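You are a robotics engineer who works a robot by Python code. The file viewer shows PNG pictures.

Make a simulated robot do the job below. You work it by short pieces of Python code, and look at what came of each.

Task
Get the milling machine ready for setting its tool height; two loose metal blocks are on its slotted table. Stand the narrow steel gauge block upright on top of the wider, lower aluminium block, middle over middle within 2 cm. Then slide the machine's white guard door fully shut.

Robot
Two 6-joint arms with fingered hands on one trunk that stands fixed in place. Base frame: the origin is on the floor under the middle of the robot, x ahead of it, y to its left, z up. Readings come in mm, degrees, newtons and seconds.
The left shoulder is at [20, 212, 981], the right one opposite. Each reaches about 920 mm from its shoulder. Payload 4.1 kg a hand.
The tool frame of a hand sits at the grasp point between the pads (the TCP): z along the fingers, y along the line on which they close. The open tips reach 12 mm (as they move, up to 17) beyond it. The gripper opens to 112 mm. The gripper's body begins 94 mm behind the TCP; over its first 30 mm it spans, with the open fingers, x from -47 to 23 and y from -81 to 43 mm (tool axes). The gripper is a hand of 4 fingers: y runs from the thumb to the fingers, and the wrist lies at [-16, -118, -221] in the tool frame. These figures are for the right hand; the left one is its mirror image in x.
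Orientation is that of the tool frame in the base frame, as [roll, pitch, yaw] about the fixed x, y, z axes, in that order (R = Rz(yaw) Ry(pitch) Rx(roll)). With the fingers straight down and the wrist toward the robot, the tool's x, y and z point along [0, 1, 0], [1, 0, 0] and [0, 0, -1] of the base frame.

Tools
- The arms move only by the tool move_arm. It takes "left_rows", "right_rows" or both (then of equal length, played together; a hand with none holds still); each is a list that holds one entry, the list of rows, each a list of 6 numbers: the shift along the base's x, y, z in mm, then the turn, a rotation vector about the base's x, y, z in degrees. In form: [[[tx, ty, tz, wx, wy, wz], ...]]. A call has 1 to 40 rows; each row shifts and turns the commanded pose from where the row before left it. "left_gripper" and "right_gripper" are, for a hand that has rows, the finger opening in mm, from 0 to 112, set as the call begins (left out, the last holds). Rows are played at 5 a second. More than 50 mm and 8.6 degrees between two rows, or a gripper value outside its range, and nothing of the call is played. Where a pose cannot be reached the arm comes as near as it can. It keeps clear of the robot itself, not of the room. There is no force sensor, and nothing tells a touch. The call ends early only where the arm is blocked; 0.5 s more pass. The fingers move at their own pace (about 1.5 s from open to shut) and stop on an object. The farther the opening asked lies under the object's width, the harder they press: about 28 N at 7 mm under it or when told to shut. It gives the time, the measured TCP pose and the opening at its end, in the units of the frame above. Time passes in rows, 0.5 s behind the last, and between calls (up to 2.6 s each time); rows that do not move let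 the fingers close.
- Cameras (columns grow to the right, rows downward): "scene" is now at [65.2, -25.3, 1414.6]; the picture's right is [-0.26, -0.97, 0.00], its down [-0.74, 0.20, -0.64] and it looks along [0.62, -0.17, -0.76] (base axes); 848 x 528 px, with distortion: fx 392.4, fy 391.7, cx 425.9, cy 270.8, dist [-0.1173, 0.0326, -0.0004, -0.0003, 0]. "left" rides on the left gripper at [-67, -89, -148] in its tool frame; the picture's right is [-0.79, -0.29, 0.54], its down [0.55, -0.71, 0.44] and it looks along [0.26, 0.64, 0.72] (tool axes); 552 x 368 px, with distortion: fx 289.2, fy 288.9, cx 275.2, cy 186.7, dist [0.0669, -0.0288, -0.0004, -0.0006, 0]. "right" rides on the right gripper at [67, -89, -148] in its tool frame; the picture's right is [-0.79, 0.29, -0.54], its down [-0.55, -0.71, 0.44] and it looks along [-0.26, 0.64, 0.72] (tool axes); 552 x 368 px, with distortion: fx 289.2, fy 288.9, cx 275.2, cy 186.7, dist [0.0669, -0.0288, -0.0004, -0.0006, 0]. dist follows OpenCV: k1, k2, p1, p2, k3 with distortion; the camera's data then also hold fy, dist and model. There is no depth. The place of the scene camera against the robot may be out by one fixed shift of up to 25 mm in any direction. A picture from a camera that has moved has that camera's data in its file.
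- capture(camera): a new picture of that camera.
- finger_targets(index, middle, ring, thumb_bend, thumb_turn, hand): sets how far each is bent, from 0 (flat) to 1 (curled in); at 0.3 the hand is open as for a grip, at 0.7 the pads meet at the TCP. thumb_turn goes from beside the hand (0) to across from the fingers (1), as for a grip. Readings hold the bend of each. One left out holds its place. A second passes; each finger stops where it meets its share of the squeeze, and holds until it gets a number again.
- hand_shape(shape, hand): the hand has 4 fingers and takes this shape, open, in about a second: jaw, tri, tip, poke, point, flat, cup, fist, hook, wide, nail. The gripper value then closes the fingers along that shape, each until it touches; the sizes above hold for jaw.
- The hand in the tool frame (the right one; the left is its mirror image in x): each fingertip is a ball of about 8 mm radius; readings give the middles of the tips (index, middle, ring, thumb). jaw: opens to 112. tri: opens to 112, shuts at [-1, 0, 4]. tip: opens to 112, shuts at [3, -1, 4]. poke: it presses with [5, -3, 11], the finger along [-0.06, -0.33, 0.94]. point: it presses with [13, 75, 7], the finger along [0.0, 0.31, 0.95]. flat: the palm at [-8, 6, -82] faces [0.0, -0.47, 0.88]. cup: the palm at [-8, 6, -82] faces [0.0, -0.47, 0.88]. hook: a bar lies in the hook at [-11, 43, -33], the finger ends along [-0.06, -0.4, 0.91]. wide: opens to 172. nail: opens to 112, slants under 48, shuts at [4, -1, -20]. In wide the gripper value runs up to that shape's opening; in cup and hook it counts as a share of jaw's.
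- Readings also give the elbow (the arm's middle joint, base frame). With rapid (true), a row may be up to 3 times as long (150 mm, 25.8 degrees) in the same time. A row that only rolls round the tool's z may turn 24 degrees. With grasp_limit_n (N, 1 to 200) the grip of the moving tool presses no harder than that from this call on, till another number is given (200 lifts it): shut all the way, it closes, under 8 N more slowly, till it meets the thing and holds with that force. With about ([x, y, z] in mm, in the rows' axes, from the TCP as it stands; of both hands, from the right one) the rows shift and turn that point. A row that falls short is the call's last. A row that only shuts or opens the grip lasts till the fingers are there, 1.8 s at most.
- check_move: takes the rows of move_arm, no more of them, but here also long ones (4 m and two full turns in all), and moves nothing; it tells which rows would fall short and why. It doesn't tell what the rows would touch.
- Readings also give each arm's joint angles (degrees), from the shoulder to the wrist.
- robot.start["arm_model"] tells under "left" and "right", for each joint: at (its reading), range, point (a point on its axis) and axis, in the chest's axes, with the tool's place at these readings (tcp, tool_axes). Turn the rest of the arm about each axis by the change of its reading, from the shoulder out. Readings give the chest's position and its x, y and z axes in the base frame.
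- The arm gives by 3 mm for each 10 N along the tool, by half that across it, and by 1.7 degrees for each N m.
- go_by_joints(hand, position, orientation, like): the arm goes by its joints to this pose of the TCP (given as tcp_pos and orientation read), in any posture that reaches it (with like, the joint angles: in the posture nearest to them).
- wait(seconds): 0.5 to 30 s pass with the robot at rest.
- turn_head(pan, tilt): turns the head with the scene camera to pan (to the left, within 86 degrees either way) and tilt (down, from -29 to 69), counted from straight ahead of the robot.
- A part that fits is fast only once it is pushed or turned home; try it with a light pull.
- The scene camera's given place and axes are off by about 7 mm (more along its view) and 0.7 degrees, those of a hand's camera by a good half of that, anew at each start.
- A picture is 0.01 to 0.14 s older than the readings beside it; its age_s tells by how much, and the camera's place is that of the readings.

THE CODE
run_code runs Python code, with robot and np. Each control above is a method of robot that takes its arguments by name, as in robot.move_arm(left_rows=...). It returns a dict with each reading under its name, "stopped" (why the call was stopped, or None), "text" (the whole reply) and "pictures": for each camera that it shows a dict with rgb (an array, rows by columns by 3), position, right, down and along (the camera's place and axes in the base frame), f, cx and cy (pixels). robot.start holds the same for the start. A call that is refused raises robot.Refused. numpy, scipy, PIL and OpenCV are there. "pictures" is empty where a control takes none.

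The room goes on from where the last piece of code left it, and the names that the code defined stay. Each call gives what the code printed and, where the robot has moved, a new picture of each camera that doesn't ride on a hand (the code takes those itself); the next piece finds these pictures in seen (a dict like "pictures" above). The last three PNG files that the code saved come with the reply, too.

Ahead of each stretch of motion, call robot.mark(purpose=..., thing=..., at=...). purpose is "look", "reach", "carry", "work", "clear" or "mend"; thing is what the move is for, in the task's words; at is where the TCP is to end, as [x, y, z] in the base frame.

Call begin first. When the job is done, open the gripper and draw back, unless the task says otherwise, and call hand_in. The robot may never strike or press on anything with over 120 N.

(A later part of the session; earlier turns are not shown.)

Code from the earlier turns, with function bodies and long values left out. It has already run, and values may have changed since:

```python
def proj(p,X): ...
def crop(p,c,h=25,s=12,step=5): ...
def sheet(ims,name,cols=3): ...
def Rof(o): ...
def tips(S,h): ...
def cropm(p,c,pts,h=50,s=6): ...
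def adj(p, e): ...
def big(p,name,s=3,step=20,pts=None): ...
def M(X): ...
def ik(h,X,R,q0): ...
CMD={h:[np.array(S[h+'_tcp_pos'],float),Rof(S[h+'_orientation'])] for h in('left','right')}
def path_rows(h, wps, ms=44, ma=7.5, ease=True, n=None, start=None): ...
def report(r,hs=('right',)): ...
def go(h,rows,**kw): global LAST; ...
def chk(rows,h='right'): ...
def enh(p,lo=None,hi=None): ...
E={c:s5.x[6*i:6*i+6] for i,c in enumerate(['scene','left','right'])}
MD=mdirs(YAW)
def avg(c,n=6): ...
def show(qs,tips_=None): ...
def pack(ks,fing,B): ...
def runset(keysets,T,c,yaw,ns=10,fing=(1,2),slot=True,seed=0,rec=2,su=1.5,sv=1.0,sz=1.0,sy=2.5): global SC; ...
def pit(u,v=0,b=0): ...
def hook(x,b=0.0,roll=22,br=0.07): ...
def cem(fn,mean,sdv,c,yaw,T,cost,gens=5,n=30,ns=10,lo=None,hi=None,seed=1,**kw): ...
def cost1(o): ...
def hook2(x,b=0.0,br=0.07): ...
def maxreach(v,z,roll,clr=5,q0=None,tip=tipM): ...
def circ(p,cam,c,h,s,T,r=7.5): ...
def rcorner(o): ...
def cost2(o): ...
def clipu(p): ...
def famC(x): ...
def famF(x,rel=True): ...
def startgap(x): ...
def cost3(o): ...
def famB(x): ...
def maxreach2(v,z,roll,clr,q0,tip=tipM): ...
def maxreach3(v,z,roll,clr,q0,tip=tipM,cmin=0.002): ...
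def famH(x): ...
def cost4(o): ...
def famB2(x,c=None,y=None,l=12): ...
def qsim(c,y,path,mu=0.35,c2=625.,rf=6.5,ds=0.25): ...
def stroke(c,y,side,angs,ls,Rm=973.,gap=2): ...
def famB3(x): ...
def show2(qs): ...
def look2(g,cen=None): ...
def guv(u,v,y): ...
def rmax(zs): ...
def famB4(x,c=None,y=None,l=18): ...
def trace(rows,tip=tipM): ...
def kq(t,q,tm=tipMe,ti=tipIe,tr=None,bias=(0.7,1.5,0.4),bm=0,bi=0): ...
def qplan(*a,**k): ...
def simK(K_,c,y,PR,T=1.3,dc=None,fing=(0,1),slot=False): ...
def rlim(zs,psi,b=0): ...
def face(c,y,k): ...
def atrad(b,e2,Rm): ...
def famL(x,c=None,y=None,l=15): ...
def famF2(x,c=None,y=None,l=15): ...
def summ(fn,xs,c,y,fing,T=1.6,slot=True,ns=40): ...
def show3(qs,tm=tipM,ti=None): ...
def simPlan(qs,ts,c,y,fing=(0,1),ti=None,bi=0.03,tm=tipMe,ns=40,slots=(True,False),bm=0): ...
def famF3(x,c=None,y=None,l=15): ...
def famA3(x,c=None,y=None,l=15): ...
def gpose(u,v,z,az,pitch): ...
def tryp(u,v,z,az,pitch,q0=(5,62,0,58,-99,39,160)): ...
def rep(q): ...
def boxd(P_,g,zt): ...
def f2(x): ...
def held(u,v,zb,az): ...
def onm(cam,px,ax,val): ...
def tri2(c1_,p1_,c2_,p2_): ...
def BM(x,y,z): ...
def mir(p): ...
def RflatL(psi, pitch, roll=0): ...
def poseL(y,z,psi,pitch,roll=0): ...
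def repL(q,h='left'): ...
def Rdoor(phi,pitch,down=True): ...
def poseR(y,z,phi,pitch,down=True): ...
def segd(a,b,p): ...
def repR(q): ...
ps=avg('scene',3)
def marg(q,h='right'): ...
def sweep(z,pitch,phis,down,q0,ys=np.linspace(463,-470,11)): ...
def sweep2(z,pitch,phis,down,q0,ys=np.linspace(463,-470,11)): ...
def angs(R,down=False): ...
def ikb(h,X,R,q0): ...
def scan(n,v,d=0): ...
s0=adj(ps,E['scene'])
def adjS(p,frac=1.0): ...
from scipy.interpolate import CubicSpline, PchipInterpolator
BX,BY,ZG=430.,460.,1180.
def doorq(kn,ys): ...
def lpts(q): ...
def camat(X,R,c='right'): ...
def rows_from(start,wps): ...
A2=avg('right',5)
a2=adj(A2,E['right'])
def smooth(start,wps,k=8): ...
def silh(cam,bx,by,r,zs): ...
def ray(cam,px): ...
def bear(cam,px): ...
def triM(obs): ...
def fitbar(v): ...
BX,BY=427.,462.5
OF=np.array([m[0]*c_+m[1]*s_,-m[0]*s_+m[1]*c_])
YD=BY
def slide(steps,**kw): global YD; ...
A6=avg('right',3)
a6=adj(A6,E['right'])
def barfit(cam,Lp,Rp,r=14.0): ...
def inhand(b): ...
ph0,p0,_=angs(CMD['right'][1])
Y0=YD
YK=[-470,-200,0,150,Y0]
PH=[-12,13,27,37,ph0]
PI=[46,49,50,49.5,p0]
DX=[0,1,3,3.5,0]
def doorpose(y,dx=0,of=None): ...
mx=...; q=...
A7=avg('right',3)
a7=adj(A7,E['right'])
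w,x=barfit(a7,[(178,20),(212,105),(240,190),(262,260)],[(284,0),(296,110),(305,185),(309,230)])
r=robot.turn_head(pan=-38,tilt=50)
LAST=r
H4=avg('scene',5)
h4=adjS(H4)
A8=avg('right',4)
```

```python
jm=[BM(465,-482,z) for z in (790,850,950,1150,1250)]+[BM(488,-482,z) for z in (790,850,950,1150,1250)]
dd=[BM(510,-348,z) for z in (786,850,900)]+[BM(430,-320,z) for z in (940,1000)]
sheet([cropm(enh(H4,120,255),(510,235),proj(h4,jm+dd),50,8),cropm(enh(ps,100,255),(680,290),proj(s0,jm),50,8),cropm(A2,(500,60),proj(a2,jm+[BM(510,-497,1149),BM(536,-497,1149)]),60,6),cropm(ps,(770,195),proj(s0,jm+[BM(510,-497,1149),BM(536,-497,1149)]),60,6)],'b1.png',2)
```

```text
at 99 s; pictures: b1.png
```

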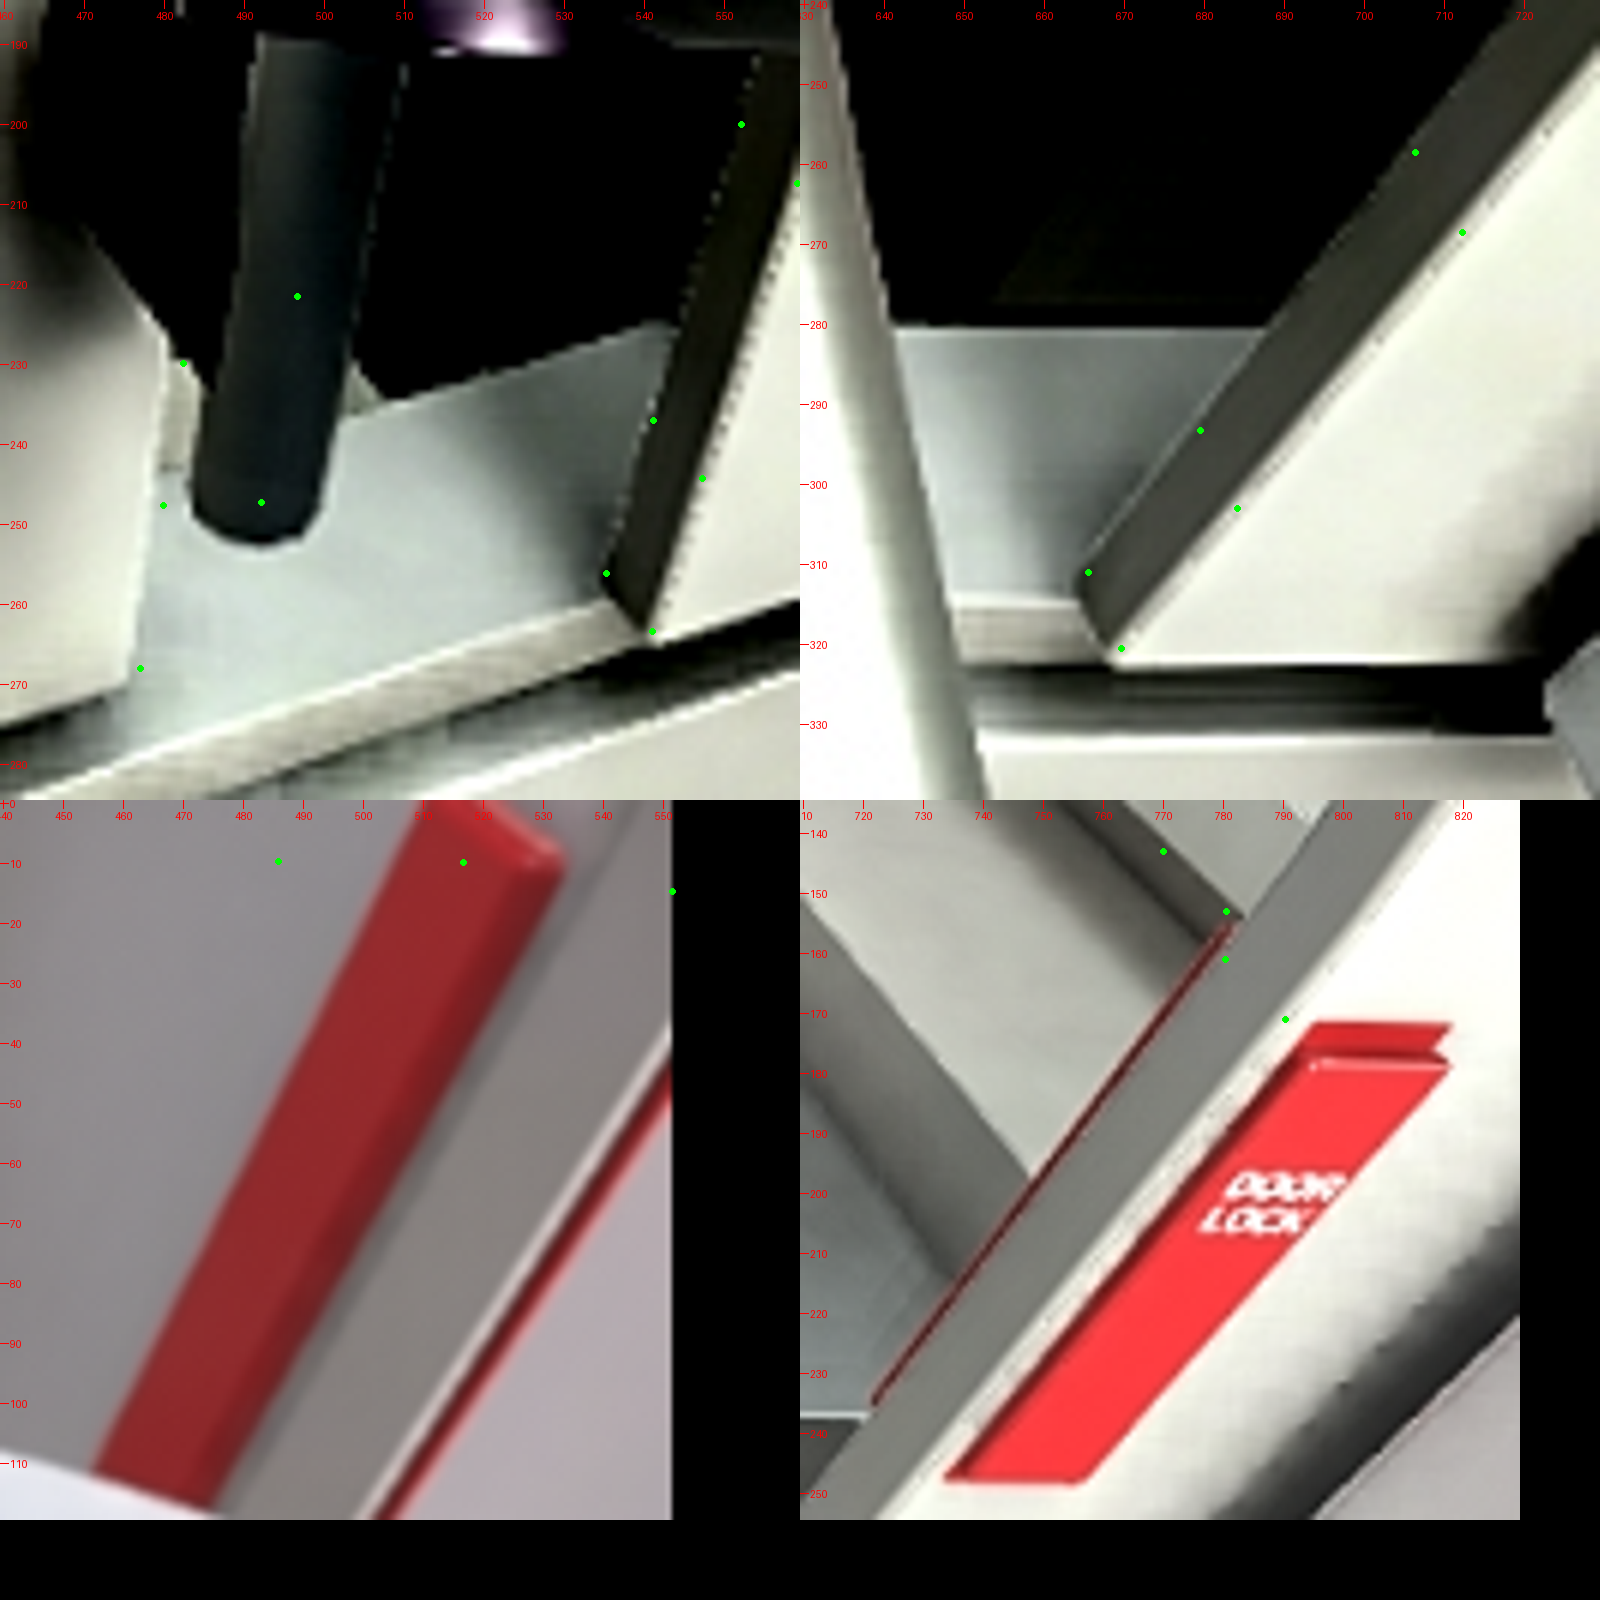

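```python
robot.mark(purpose="work",thing="white guard door, by its handle",at=[float(v) for v in doorpose(-475)[0].round()])
r=slide([5,11,17,21,21,19,16,12,8,5,3.5])
H5=avg('scene',5);h5=adjS(H5)
A9=avg('right',4);a9=adj(A9,E['right']);big(A9,'r.png',2,40,pts=silh(a9,430,YD+10,14,range(1040,1300,15)))
dd=[BM(510,YD+10-25,z) for z in (786,850,900)]+[BM(430,YD+10,z) for z in (940,1000)]
sheet([cropm(enh(H5,60,255),(540,225),proj(h5,jm+dd),55,8)],'b1.png',1)
```

```text
t 101.2 stopped None
right [305.1, -564.7, 1177.6] [179.7, -43.7, -26.2] err [ 8.1  6.3 -2.4] [-0.1  0.3  0.8] gap 14.6 bend [0.73, 0.7, 1.0, 0.61, 1.0] q [9.8, -21.3, 0.0, 125.8, -79.4, 64.2, 150.8]
  tips tool [[5.0, 0.9, 0.4], [-11.1, 11.3, 1.9], [-27.1, -24.2, -62.4], [0.7, -20.3, 2.8]] 
  tips base [[308.2, -567.2, 1180.8], [294.0, -571.9, 1168.6], [259.7, -515.0, 1203.9], [316.3, -547.6, 1176.0]]
bar y cmd -468.0 err machine [ 6.2  8.2 -2.4]
at 101 s; pictures: scene, r.png, b1.png
```

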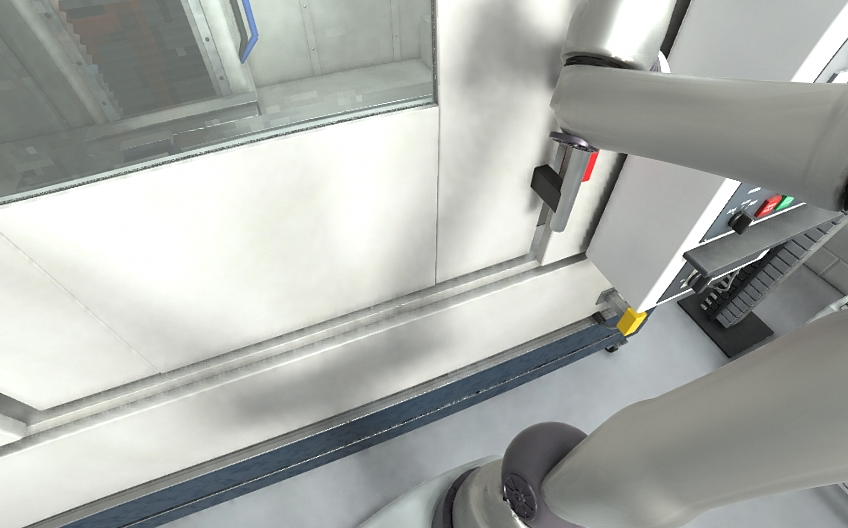

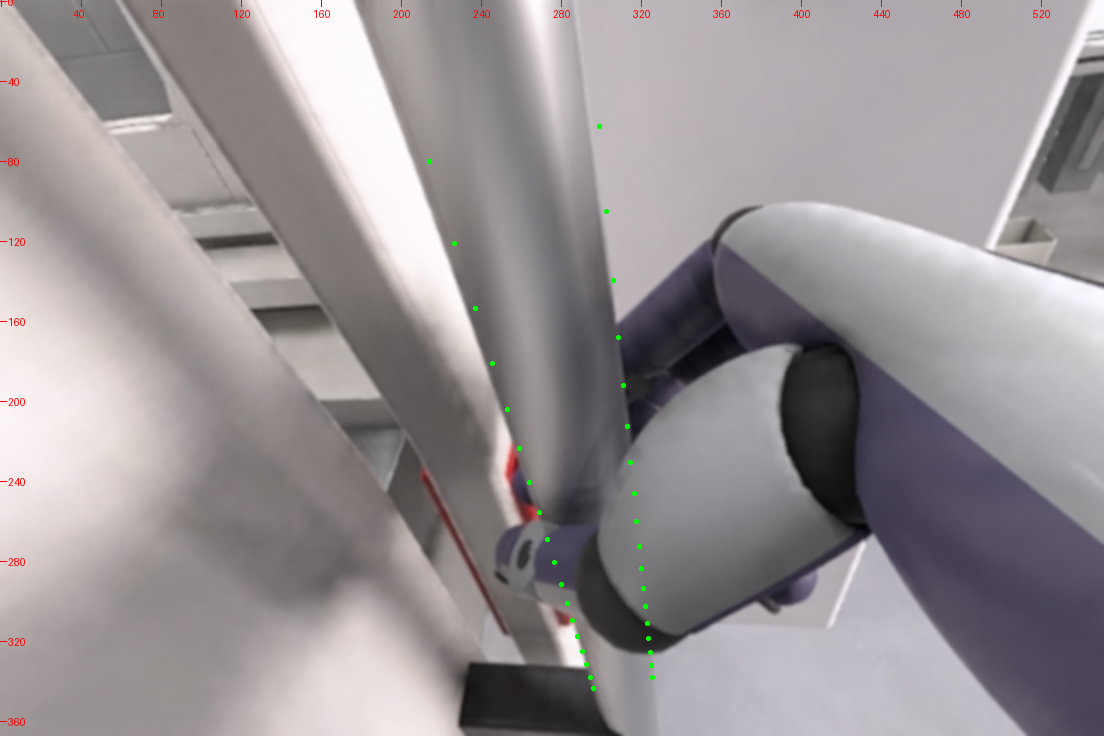

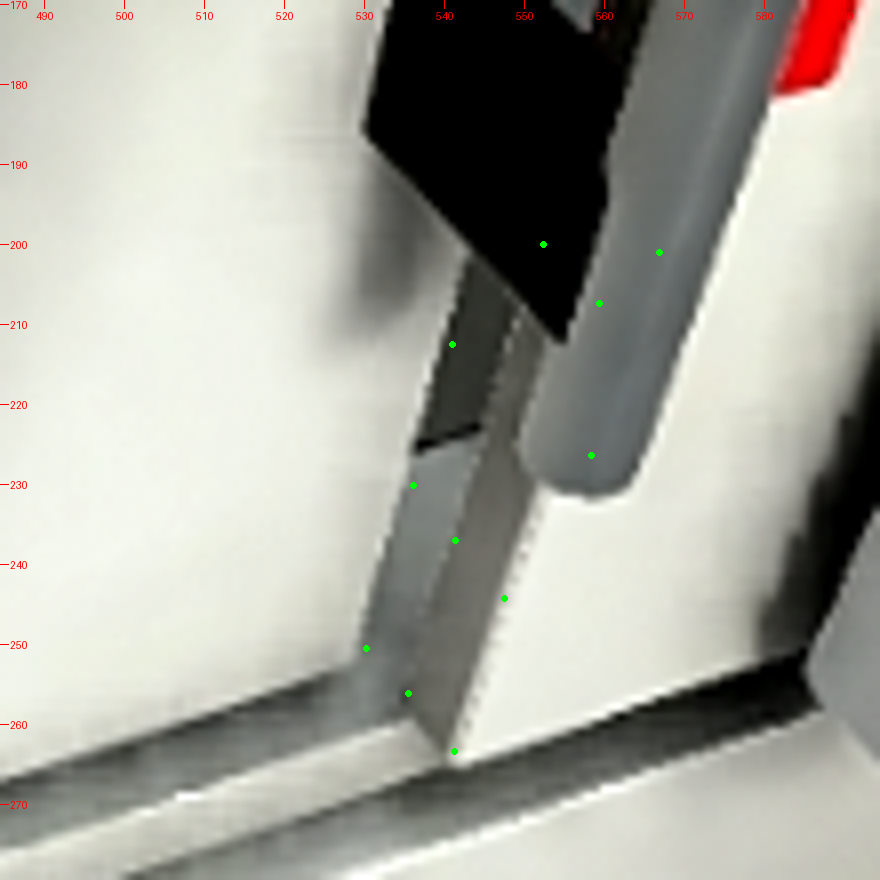

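```python
def seam(P_):
    g=P_['rgb'].astype(float).mean(2);out=[]
    for v0,v1 in((115,150),(170,200),(230,270)):
        prof=g[v0:v1,425:455].mean(0);base=np.linspace(prof[:3].mean(),prof[-3:].mean(),len(prof));d=np.clip(base-prof,0,None);k=d.argmax();w=d[max(k-2,0):k+3]
        u=425+(np.arange(max(k-2,0),k+3)[:len(w)]*w).sum()/w.sum();out.append(onm(h5,(u,(v0+v1)/2-.5),0,510)[1])
    return np.array(out)
y5=seam(H5);print('seam y before',y5)
r=slide([2.5,2.5,0])
H6=avg('scene',6);y6=seam(H6);print('seam y after',y6,'moved',(y6-y5).round(2))
A10=avg('right',4);big(A10,'r.png',2,40)
sheet([cropm(enh(H5,60,255),(540,225),proj(h5,jm+dd),55,7),cropm(enh(H6,60,255),(540,225),proj(h5,jm+dd),55,7)],'b1.png',2)
```

```text
Traceback (most recent call last):
  File "code161", line 8, in <module>
    y5=seam(H5);print('seam y before',y5)
  File "code161", line 6, in seam
    u=425+(np.arange(max(k-2,0),k+3)[:len(w)]*w).sum()/w.sum();out.append(onm(h5,(u,(v0+v1)/2-.5),0,510)[1])
                                                                          ~~~^^^^^^^^^^^^^^^^^^^^^^^^^^^
  File "code132", line 4, in onm
    o_=MD@cam['position'];d_=MD@(onz(cam,px,cam['position'][2]-100)-cam['position']);return (o_+d_*(val-o_[ax])/d_[ax]).round(1)
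                                 ~~~^^^^^^^^^^^^^^^^^^^^^^^^^^^^^^^
  File "code2", line 18, in onz
    d=ray(p,uv);return (p['position']+d*(z-p['position'][2])/d[2]).round(1)
                                      ~^^~~~~~~~~~~~~~~~~~~~
TypeError: can't multiply sequence by non-int of type 'numpy.float64'
at 101 s; pictures: none, as the robot has not moved
```

```python
rayM=ray
def onm(cam,px,ax,val):
    o_,d_=rayM(cam,px);return (o_+d_*(val-o_[ax])/d_[ax]).round(2)
y5=seam(H5);print('seam y before',y5)
r=slide([2.5,2.5,0])
H6=avg('scene',6);y6=seam(H6);print('seam y after',y6,'moved',(y6-y5).round(2))
A10=avg('right',4);big(A10,'r.png',2,40)
sheet([cropm(enh(H5,60,255),(540,225),proj(h5,jm+dd),55,7),cropm(enh(H6,60,255),(540,225),proj(h5,jm+dd),55,7)],'b1.png',2)
```

```text
seam y before [-250.2  -249.78 -249.52]
t 102.0 stopped None
right [305.0, -566.8, 1179.1] [179.5, -43.9, -26.6] err [ 9.4  9.1 -0.9] [-0.3  0.3  0.7] gap 14.8 bend [0.74, 0.7, 1.0, 0.6, 1.0] q [10.2, -21.2, 0.0, 125.8, -79.7, 64.2, 151.3]
  tips tool [[5.8, -0.7, 0.1], [-10.7, 9.3, 1.5], [-27.1, -24.2, -62.4], [1.3, -21.8, 2.4]] 
  tips base [[309.1, -568.1, 1183.0], [294.8, -572.1, 1170.7], [260.1, -516.6, 1205.1], [317.2, -548.6, 1178.1]]
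bar y cmd -473.0 err machine [ 6.7 11.3 -0.9]
seam y after [-250.5  -250.16 -249.67] moved [-0.3  -0.38 -0.15]
at 102 s; pictures: scene, r.png, b1.png
```

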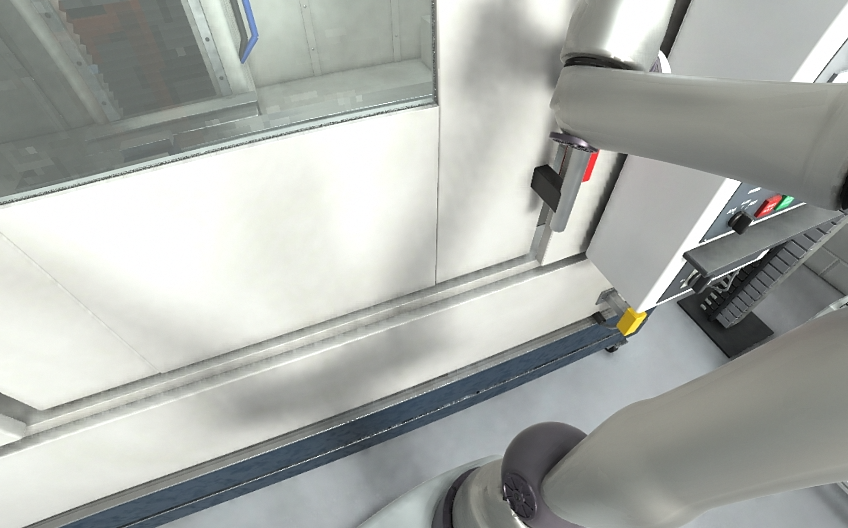

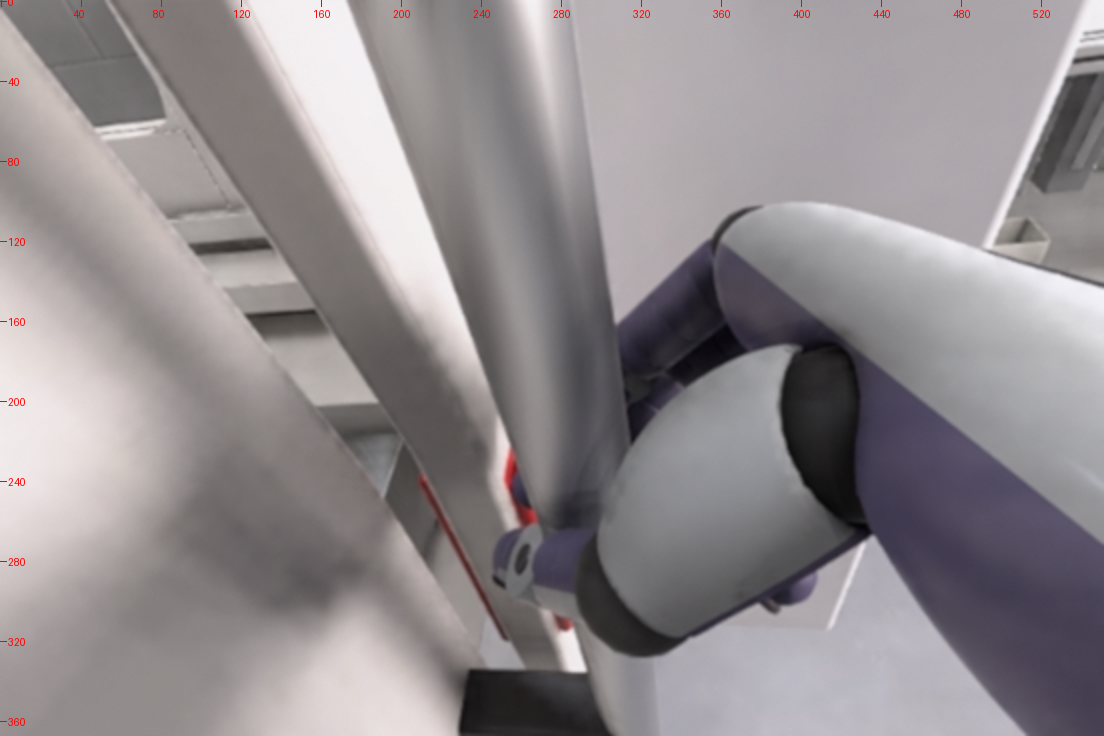

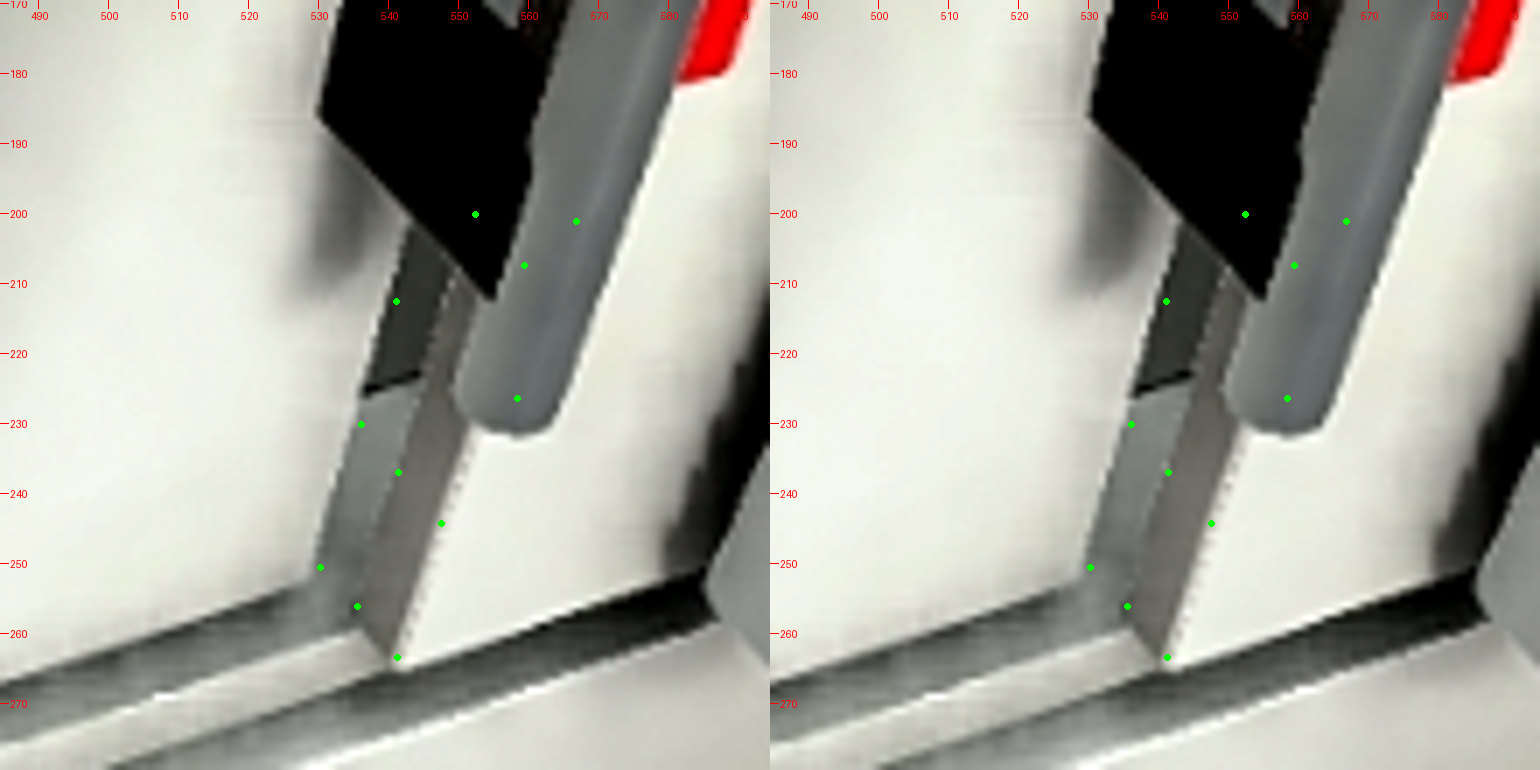

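```python
print('trailing seam',onm(h5,(162,373),0,510),'trailing corner',onm(h5,(40,410),0,510),'lead corner',onm(h5,(529,252.5),0,510),'jamb',onm(h5,(541,265),0,465),onm(h5,(535.5,257),0,488))
a10=adj(A10,E['right'])
for nm,px,xx in(('door edge',(8,0),510),('door edge',(110,135),510),('door edge',(190,250),510),('jamb back',(61,0),488),('jamb back',(205,222),488),('jamb front',(118,0),465),('jamb front',(235,205),465)): print(nm,onm(a10,px,0,xx))
print('lock back edge top',triM([(a10,(209,238)),(s0,(782,154))]))
sheet([crop(enh(H6,120,255),(50,400),50,8,10),crop(A10,(230,280),70,6,10)],'b1.png',2)
```

```text
trailing seam [510.   306.99 777.04] trailing corner [510.   522.68 783.54] lead corner [ 510.   -480.78  780.55] jamb [ 465.   -482.84  784.24] [ 488.   -482.56  787.06]
door edge [ 510.   -471.39 1320.76]
door edge [ 510.   -475.21 1264.86]
door edge [ 510.   -477.26 1162.48]
jamb back [ 488.   -466.49 1319.  ]
jamb back [ 488.   -477.73 1193.6 ]
jamb front [ 465.   -458.29 1318.01]
jamb front [ 465.   -479.88 1206.33]
lock back edge top (array([ 504.6, -495.2, 1150.8]), [[-0.6, 0.5], [0.5, 0.1]])
at 102 s; pictures: b1.png
```

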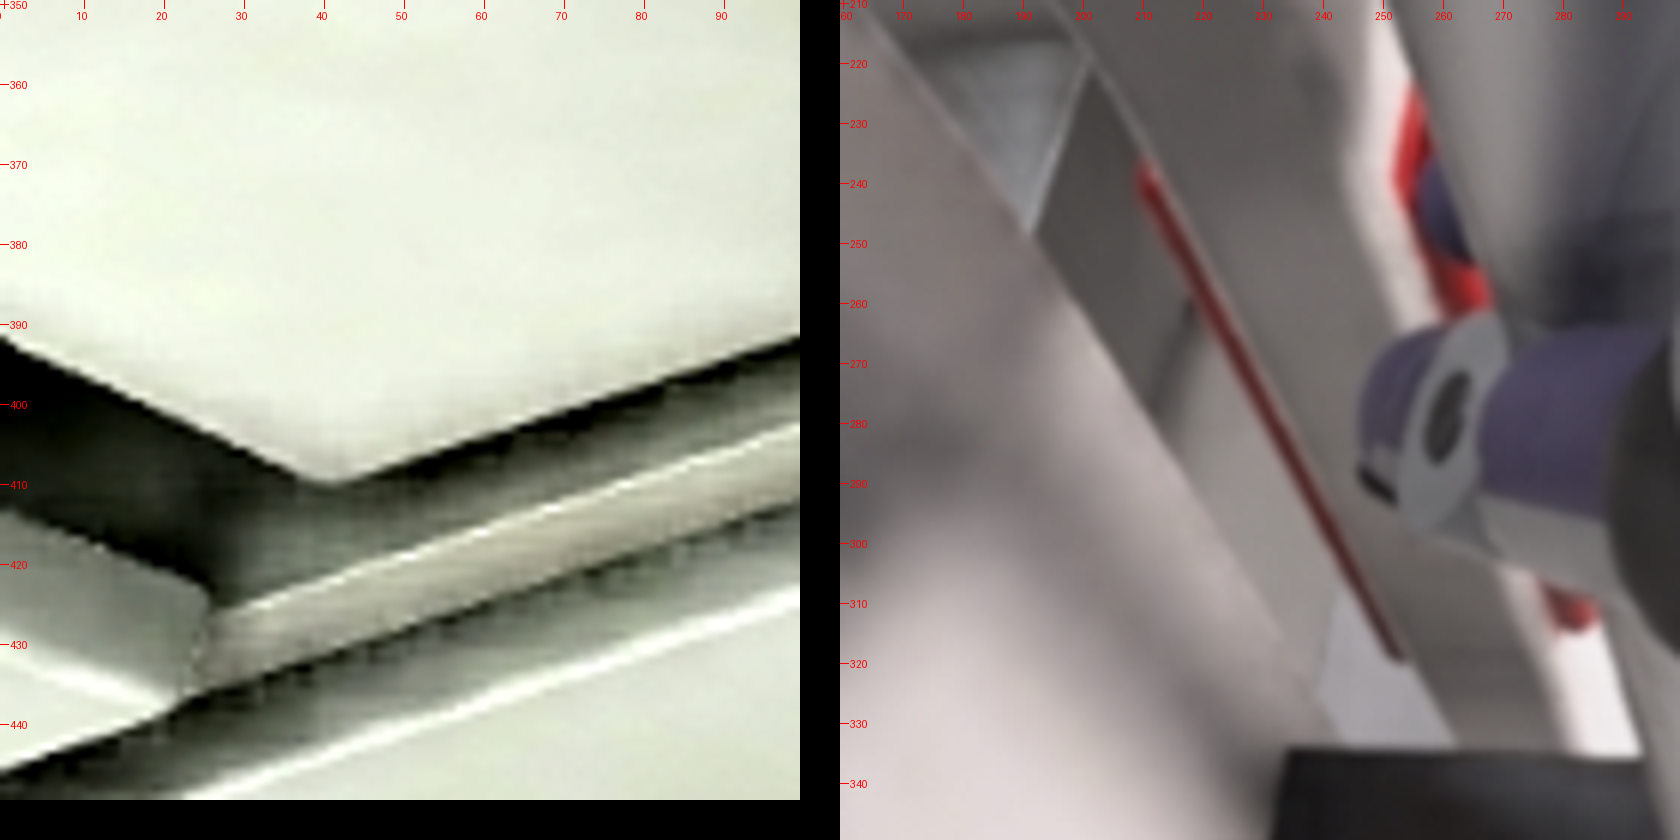

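```python
print('left panel edge',onm(h5,(25,423),0,488),onm(h5,(21,438),0,465),'pendant',onm(h5,(586,254),2,780),onm(h5,(640,312),2,780))
X0,R0=CMD['right'];ph,pt,_=angs(R0);m0=MD@X0
X1=BM(*(m0+[0,12,0]));fwd=np.array([np.cos(np.radians(ph)),np.sin(np.radians(ph)),0])
X2=BM(*(m0+[0,14,0]-50*fwd));X3=BM(*(m0+[0,18,8]-110*fwd));R3=Rdoor(ph-2,pt+5,False)
rows=rows_from((X0,R0),[(X0+(X1-X0)*s,R0) for s in (.2,.5,.8,1)])+path_rows('right',[(X2,R0),(X3,R3)],ms=24,start=(X1,R0))
q,e1,e2=ik('right',X3,R3,LAST['right_joint angles']);print(M(X3),repR(q))
t=chk(rows);print(len(rows),t);assert t.startswith('every row')
robot.mark(purpose="clear",thing="guard door handle",at=[float(v) for v in X3.round()])
r=go('right',rows,right_gripper=80)
H7=avg('scene',6);y7=seam(H7);print('seam y now',y7,'vs pressed',(y7-y6).round(2))
A11=avg('right',4);big(A11,'r.png',2,40);big(H7,'s.png',2,40)
```

```text
left panel edge [488.   536.68 790.81] [465.   541.96 784.69] pendant [ 455.86 -601.45  780.  ] [ 279.21 -607.32  780.  ]
[ 330.1 -435.6 1188. ] q [-19. -35.   0. 132. -70.  98. 150.] c 0.23 head 351 elbow [-152. -381. 1267.] j6 [ 129. -329. 1350.] M j6 [ 212. -284. 1350.] M elbow [ -46. -408. 1267.]
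11 every row is in reach
right fingertips at the last pose, as now bent (base frame): [[207.0, -509.0, 1192.0], [192.0, -510.0, 1180.0], [162.0, -455.0, 1219.0], [216.0, -489.0, 1186.0]]
t 104.7 stopped None
right [201.6, -505.3, 1187.5] [179.8, -39.0, -29.4] err [-1.3  2.2 -0.5] [-0.1  0.1  0.1] gap 78.8 bend [0.41, 0.41, 0.94, 0.43, 0.99] q [-20.6, -34.8, 0.0, 132.1, -70.0, 99.1, 150.4]
  tips tool [[9.6, 47.9, 3.1], [-10.8, 48.1, 3.9], [-27.3, -20.4, -45.8], [-0.2, -48.9, 3.0]] 
  tips base [[186.2, -551.6, 1191.3], [172.7, -544.2, 1177.8], [168.1, -462.8, 1205.9], [227.2, -463.6, 1184.9]]
seam y now [-249.16 -249.04 -248.35] vs pressed [1.34 1.12 1.32]
at 105 s; pictures: scene, r.png, s.png
```

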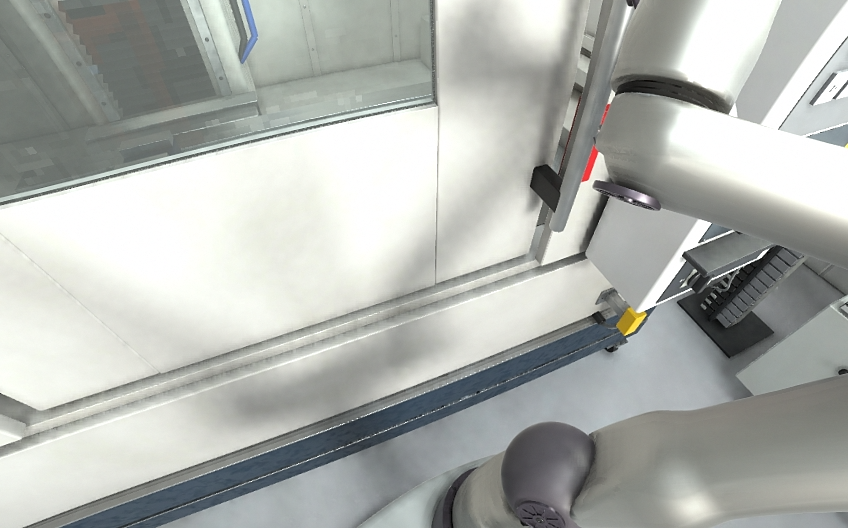

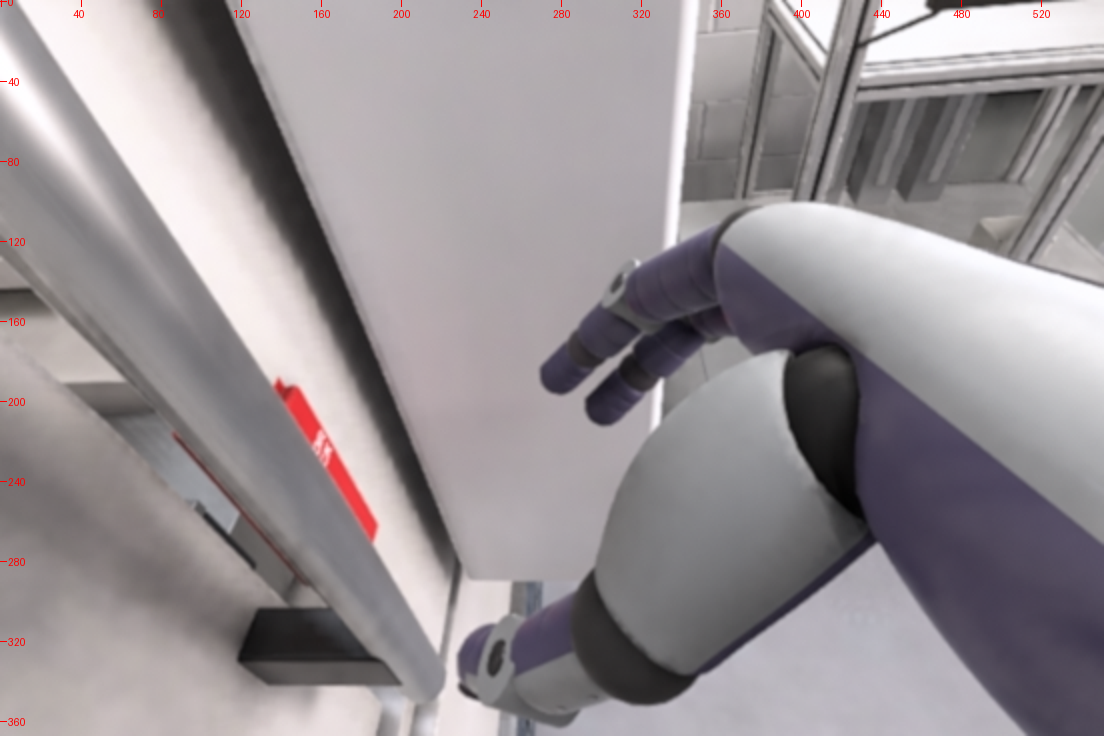

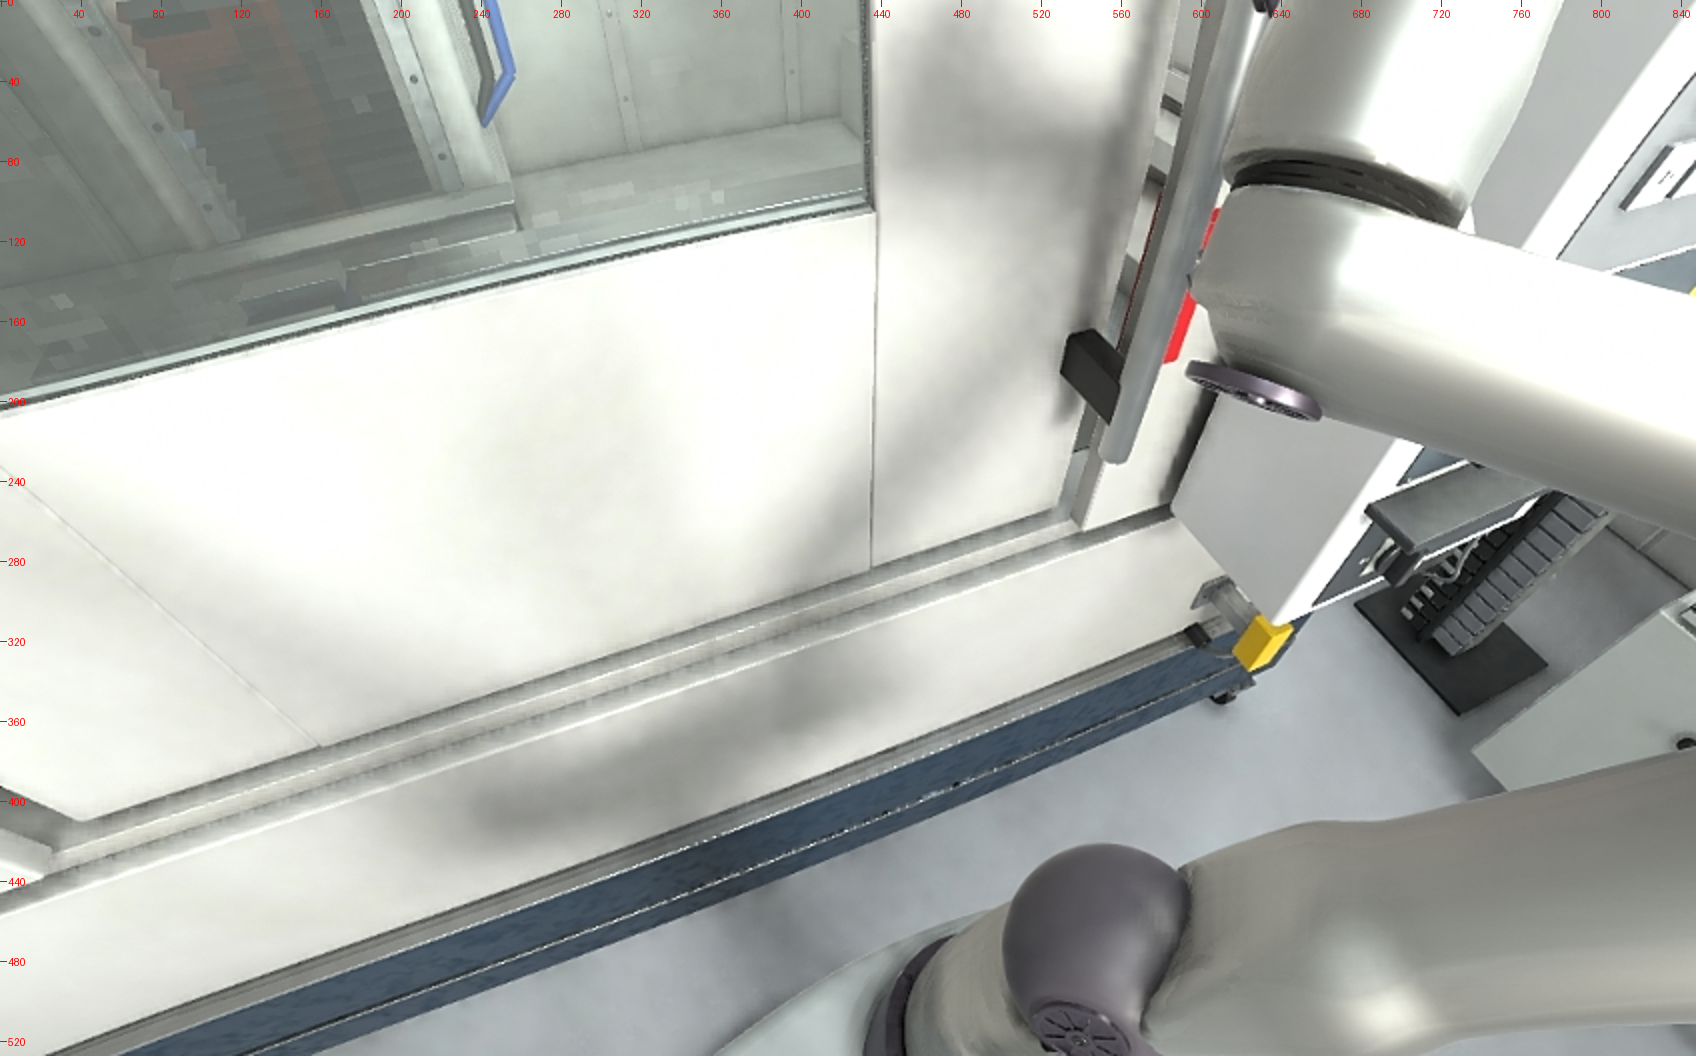

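```python
H8=avg('scene',8);y8=seam(H8);print('seam y',y8,'drift',(y8-y7).round(2))
print('window corner',onm(h5,(436,105),0,510),'stack px',proj(h5,[[727,-508,969]]))
print('tips machine',(tips(LAST,'right')@MD.T).round(),(tips(LAST,'left')@MD.T).round())
sheet([crop(A6,(430,90),35,8,10),crop(enh(H8,60,230),(400,100),35,8,10)],'b1.png',2)
```

```text
seam y [-249.15 -249.03 -248.35] drift [0.01 0.01 0.  ]
window corner [ 510.   -245.24 1174.49] stack px [[399.45951874 123.70877266]]
tips machine [[ 326. -483. 1191.]
 [ 311. -479. 1178.]
 [ 285. -402. 1206.]
 [ 342. -387. 1185.]] [[ 127.  629. 1009.]
 [ 106.  635. 1013.]
 [  84.  642. 1020.]
 [  97.  521. 1072.]]
at 105 s; pictures: b1.png
```

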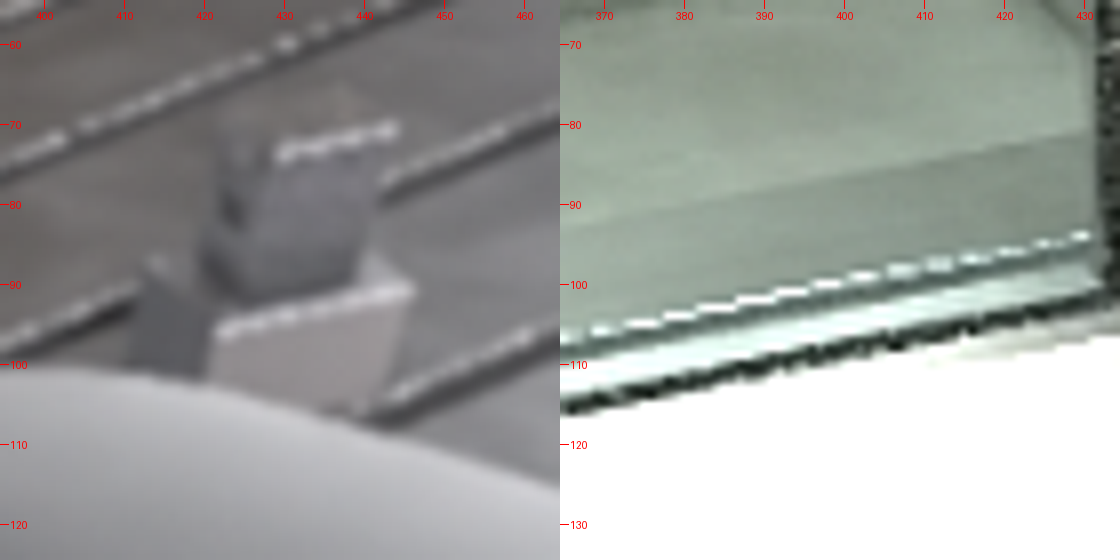

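Request:
hand_in()

```text
Handed in.
```

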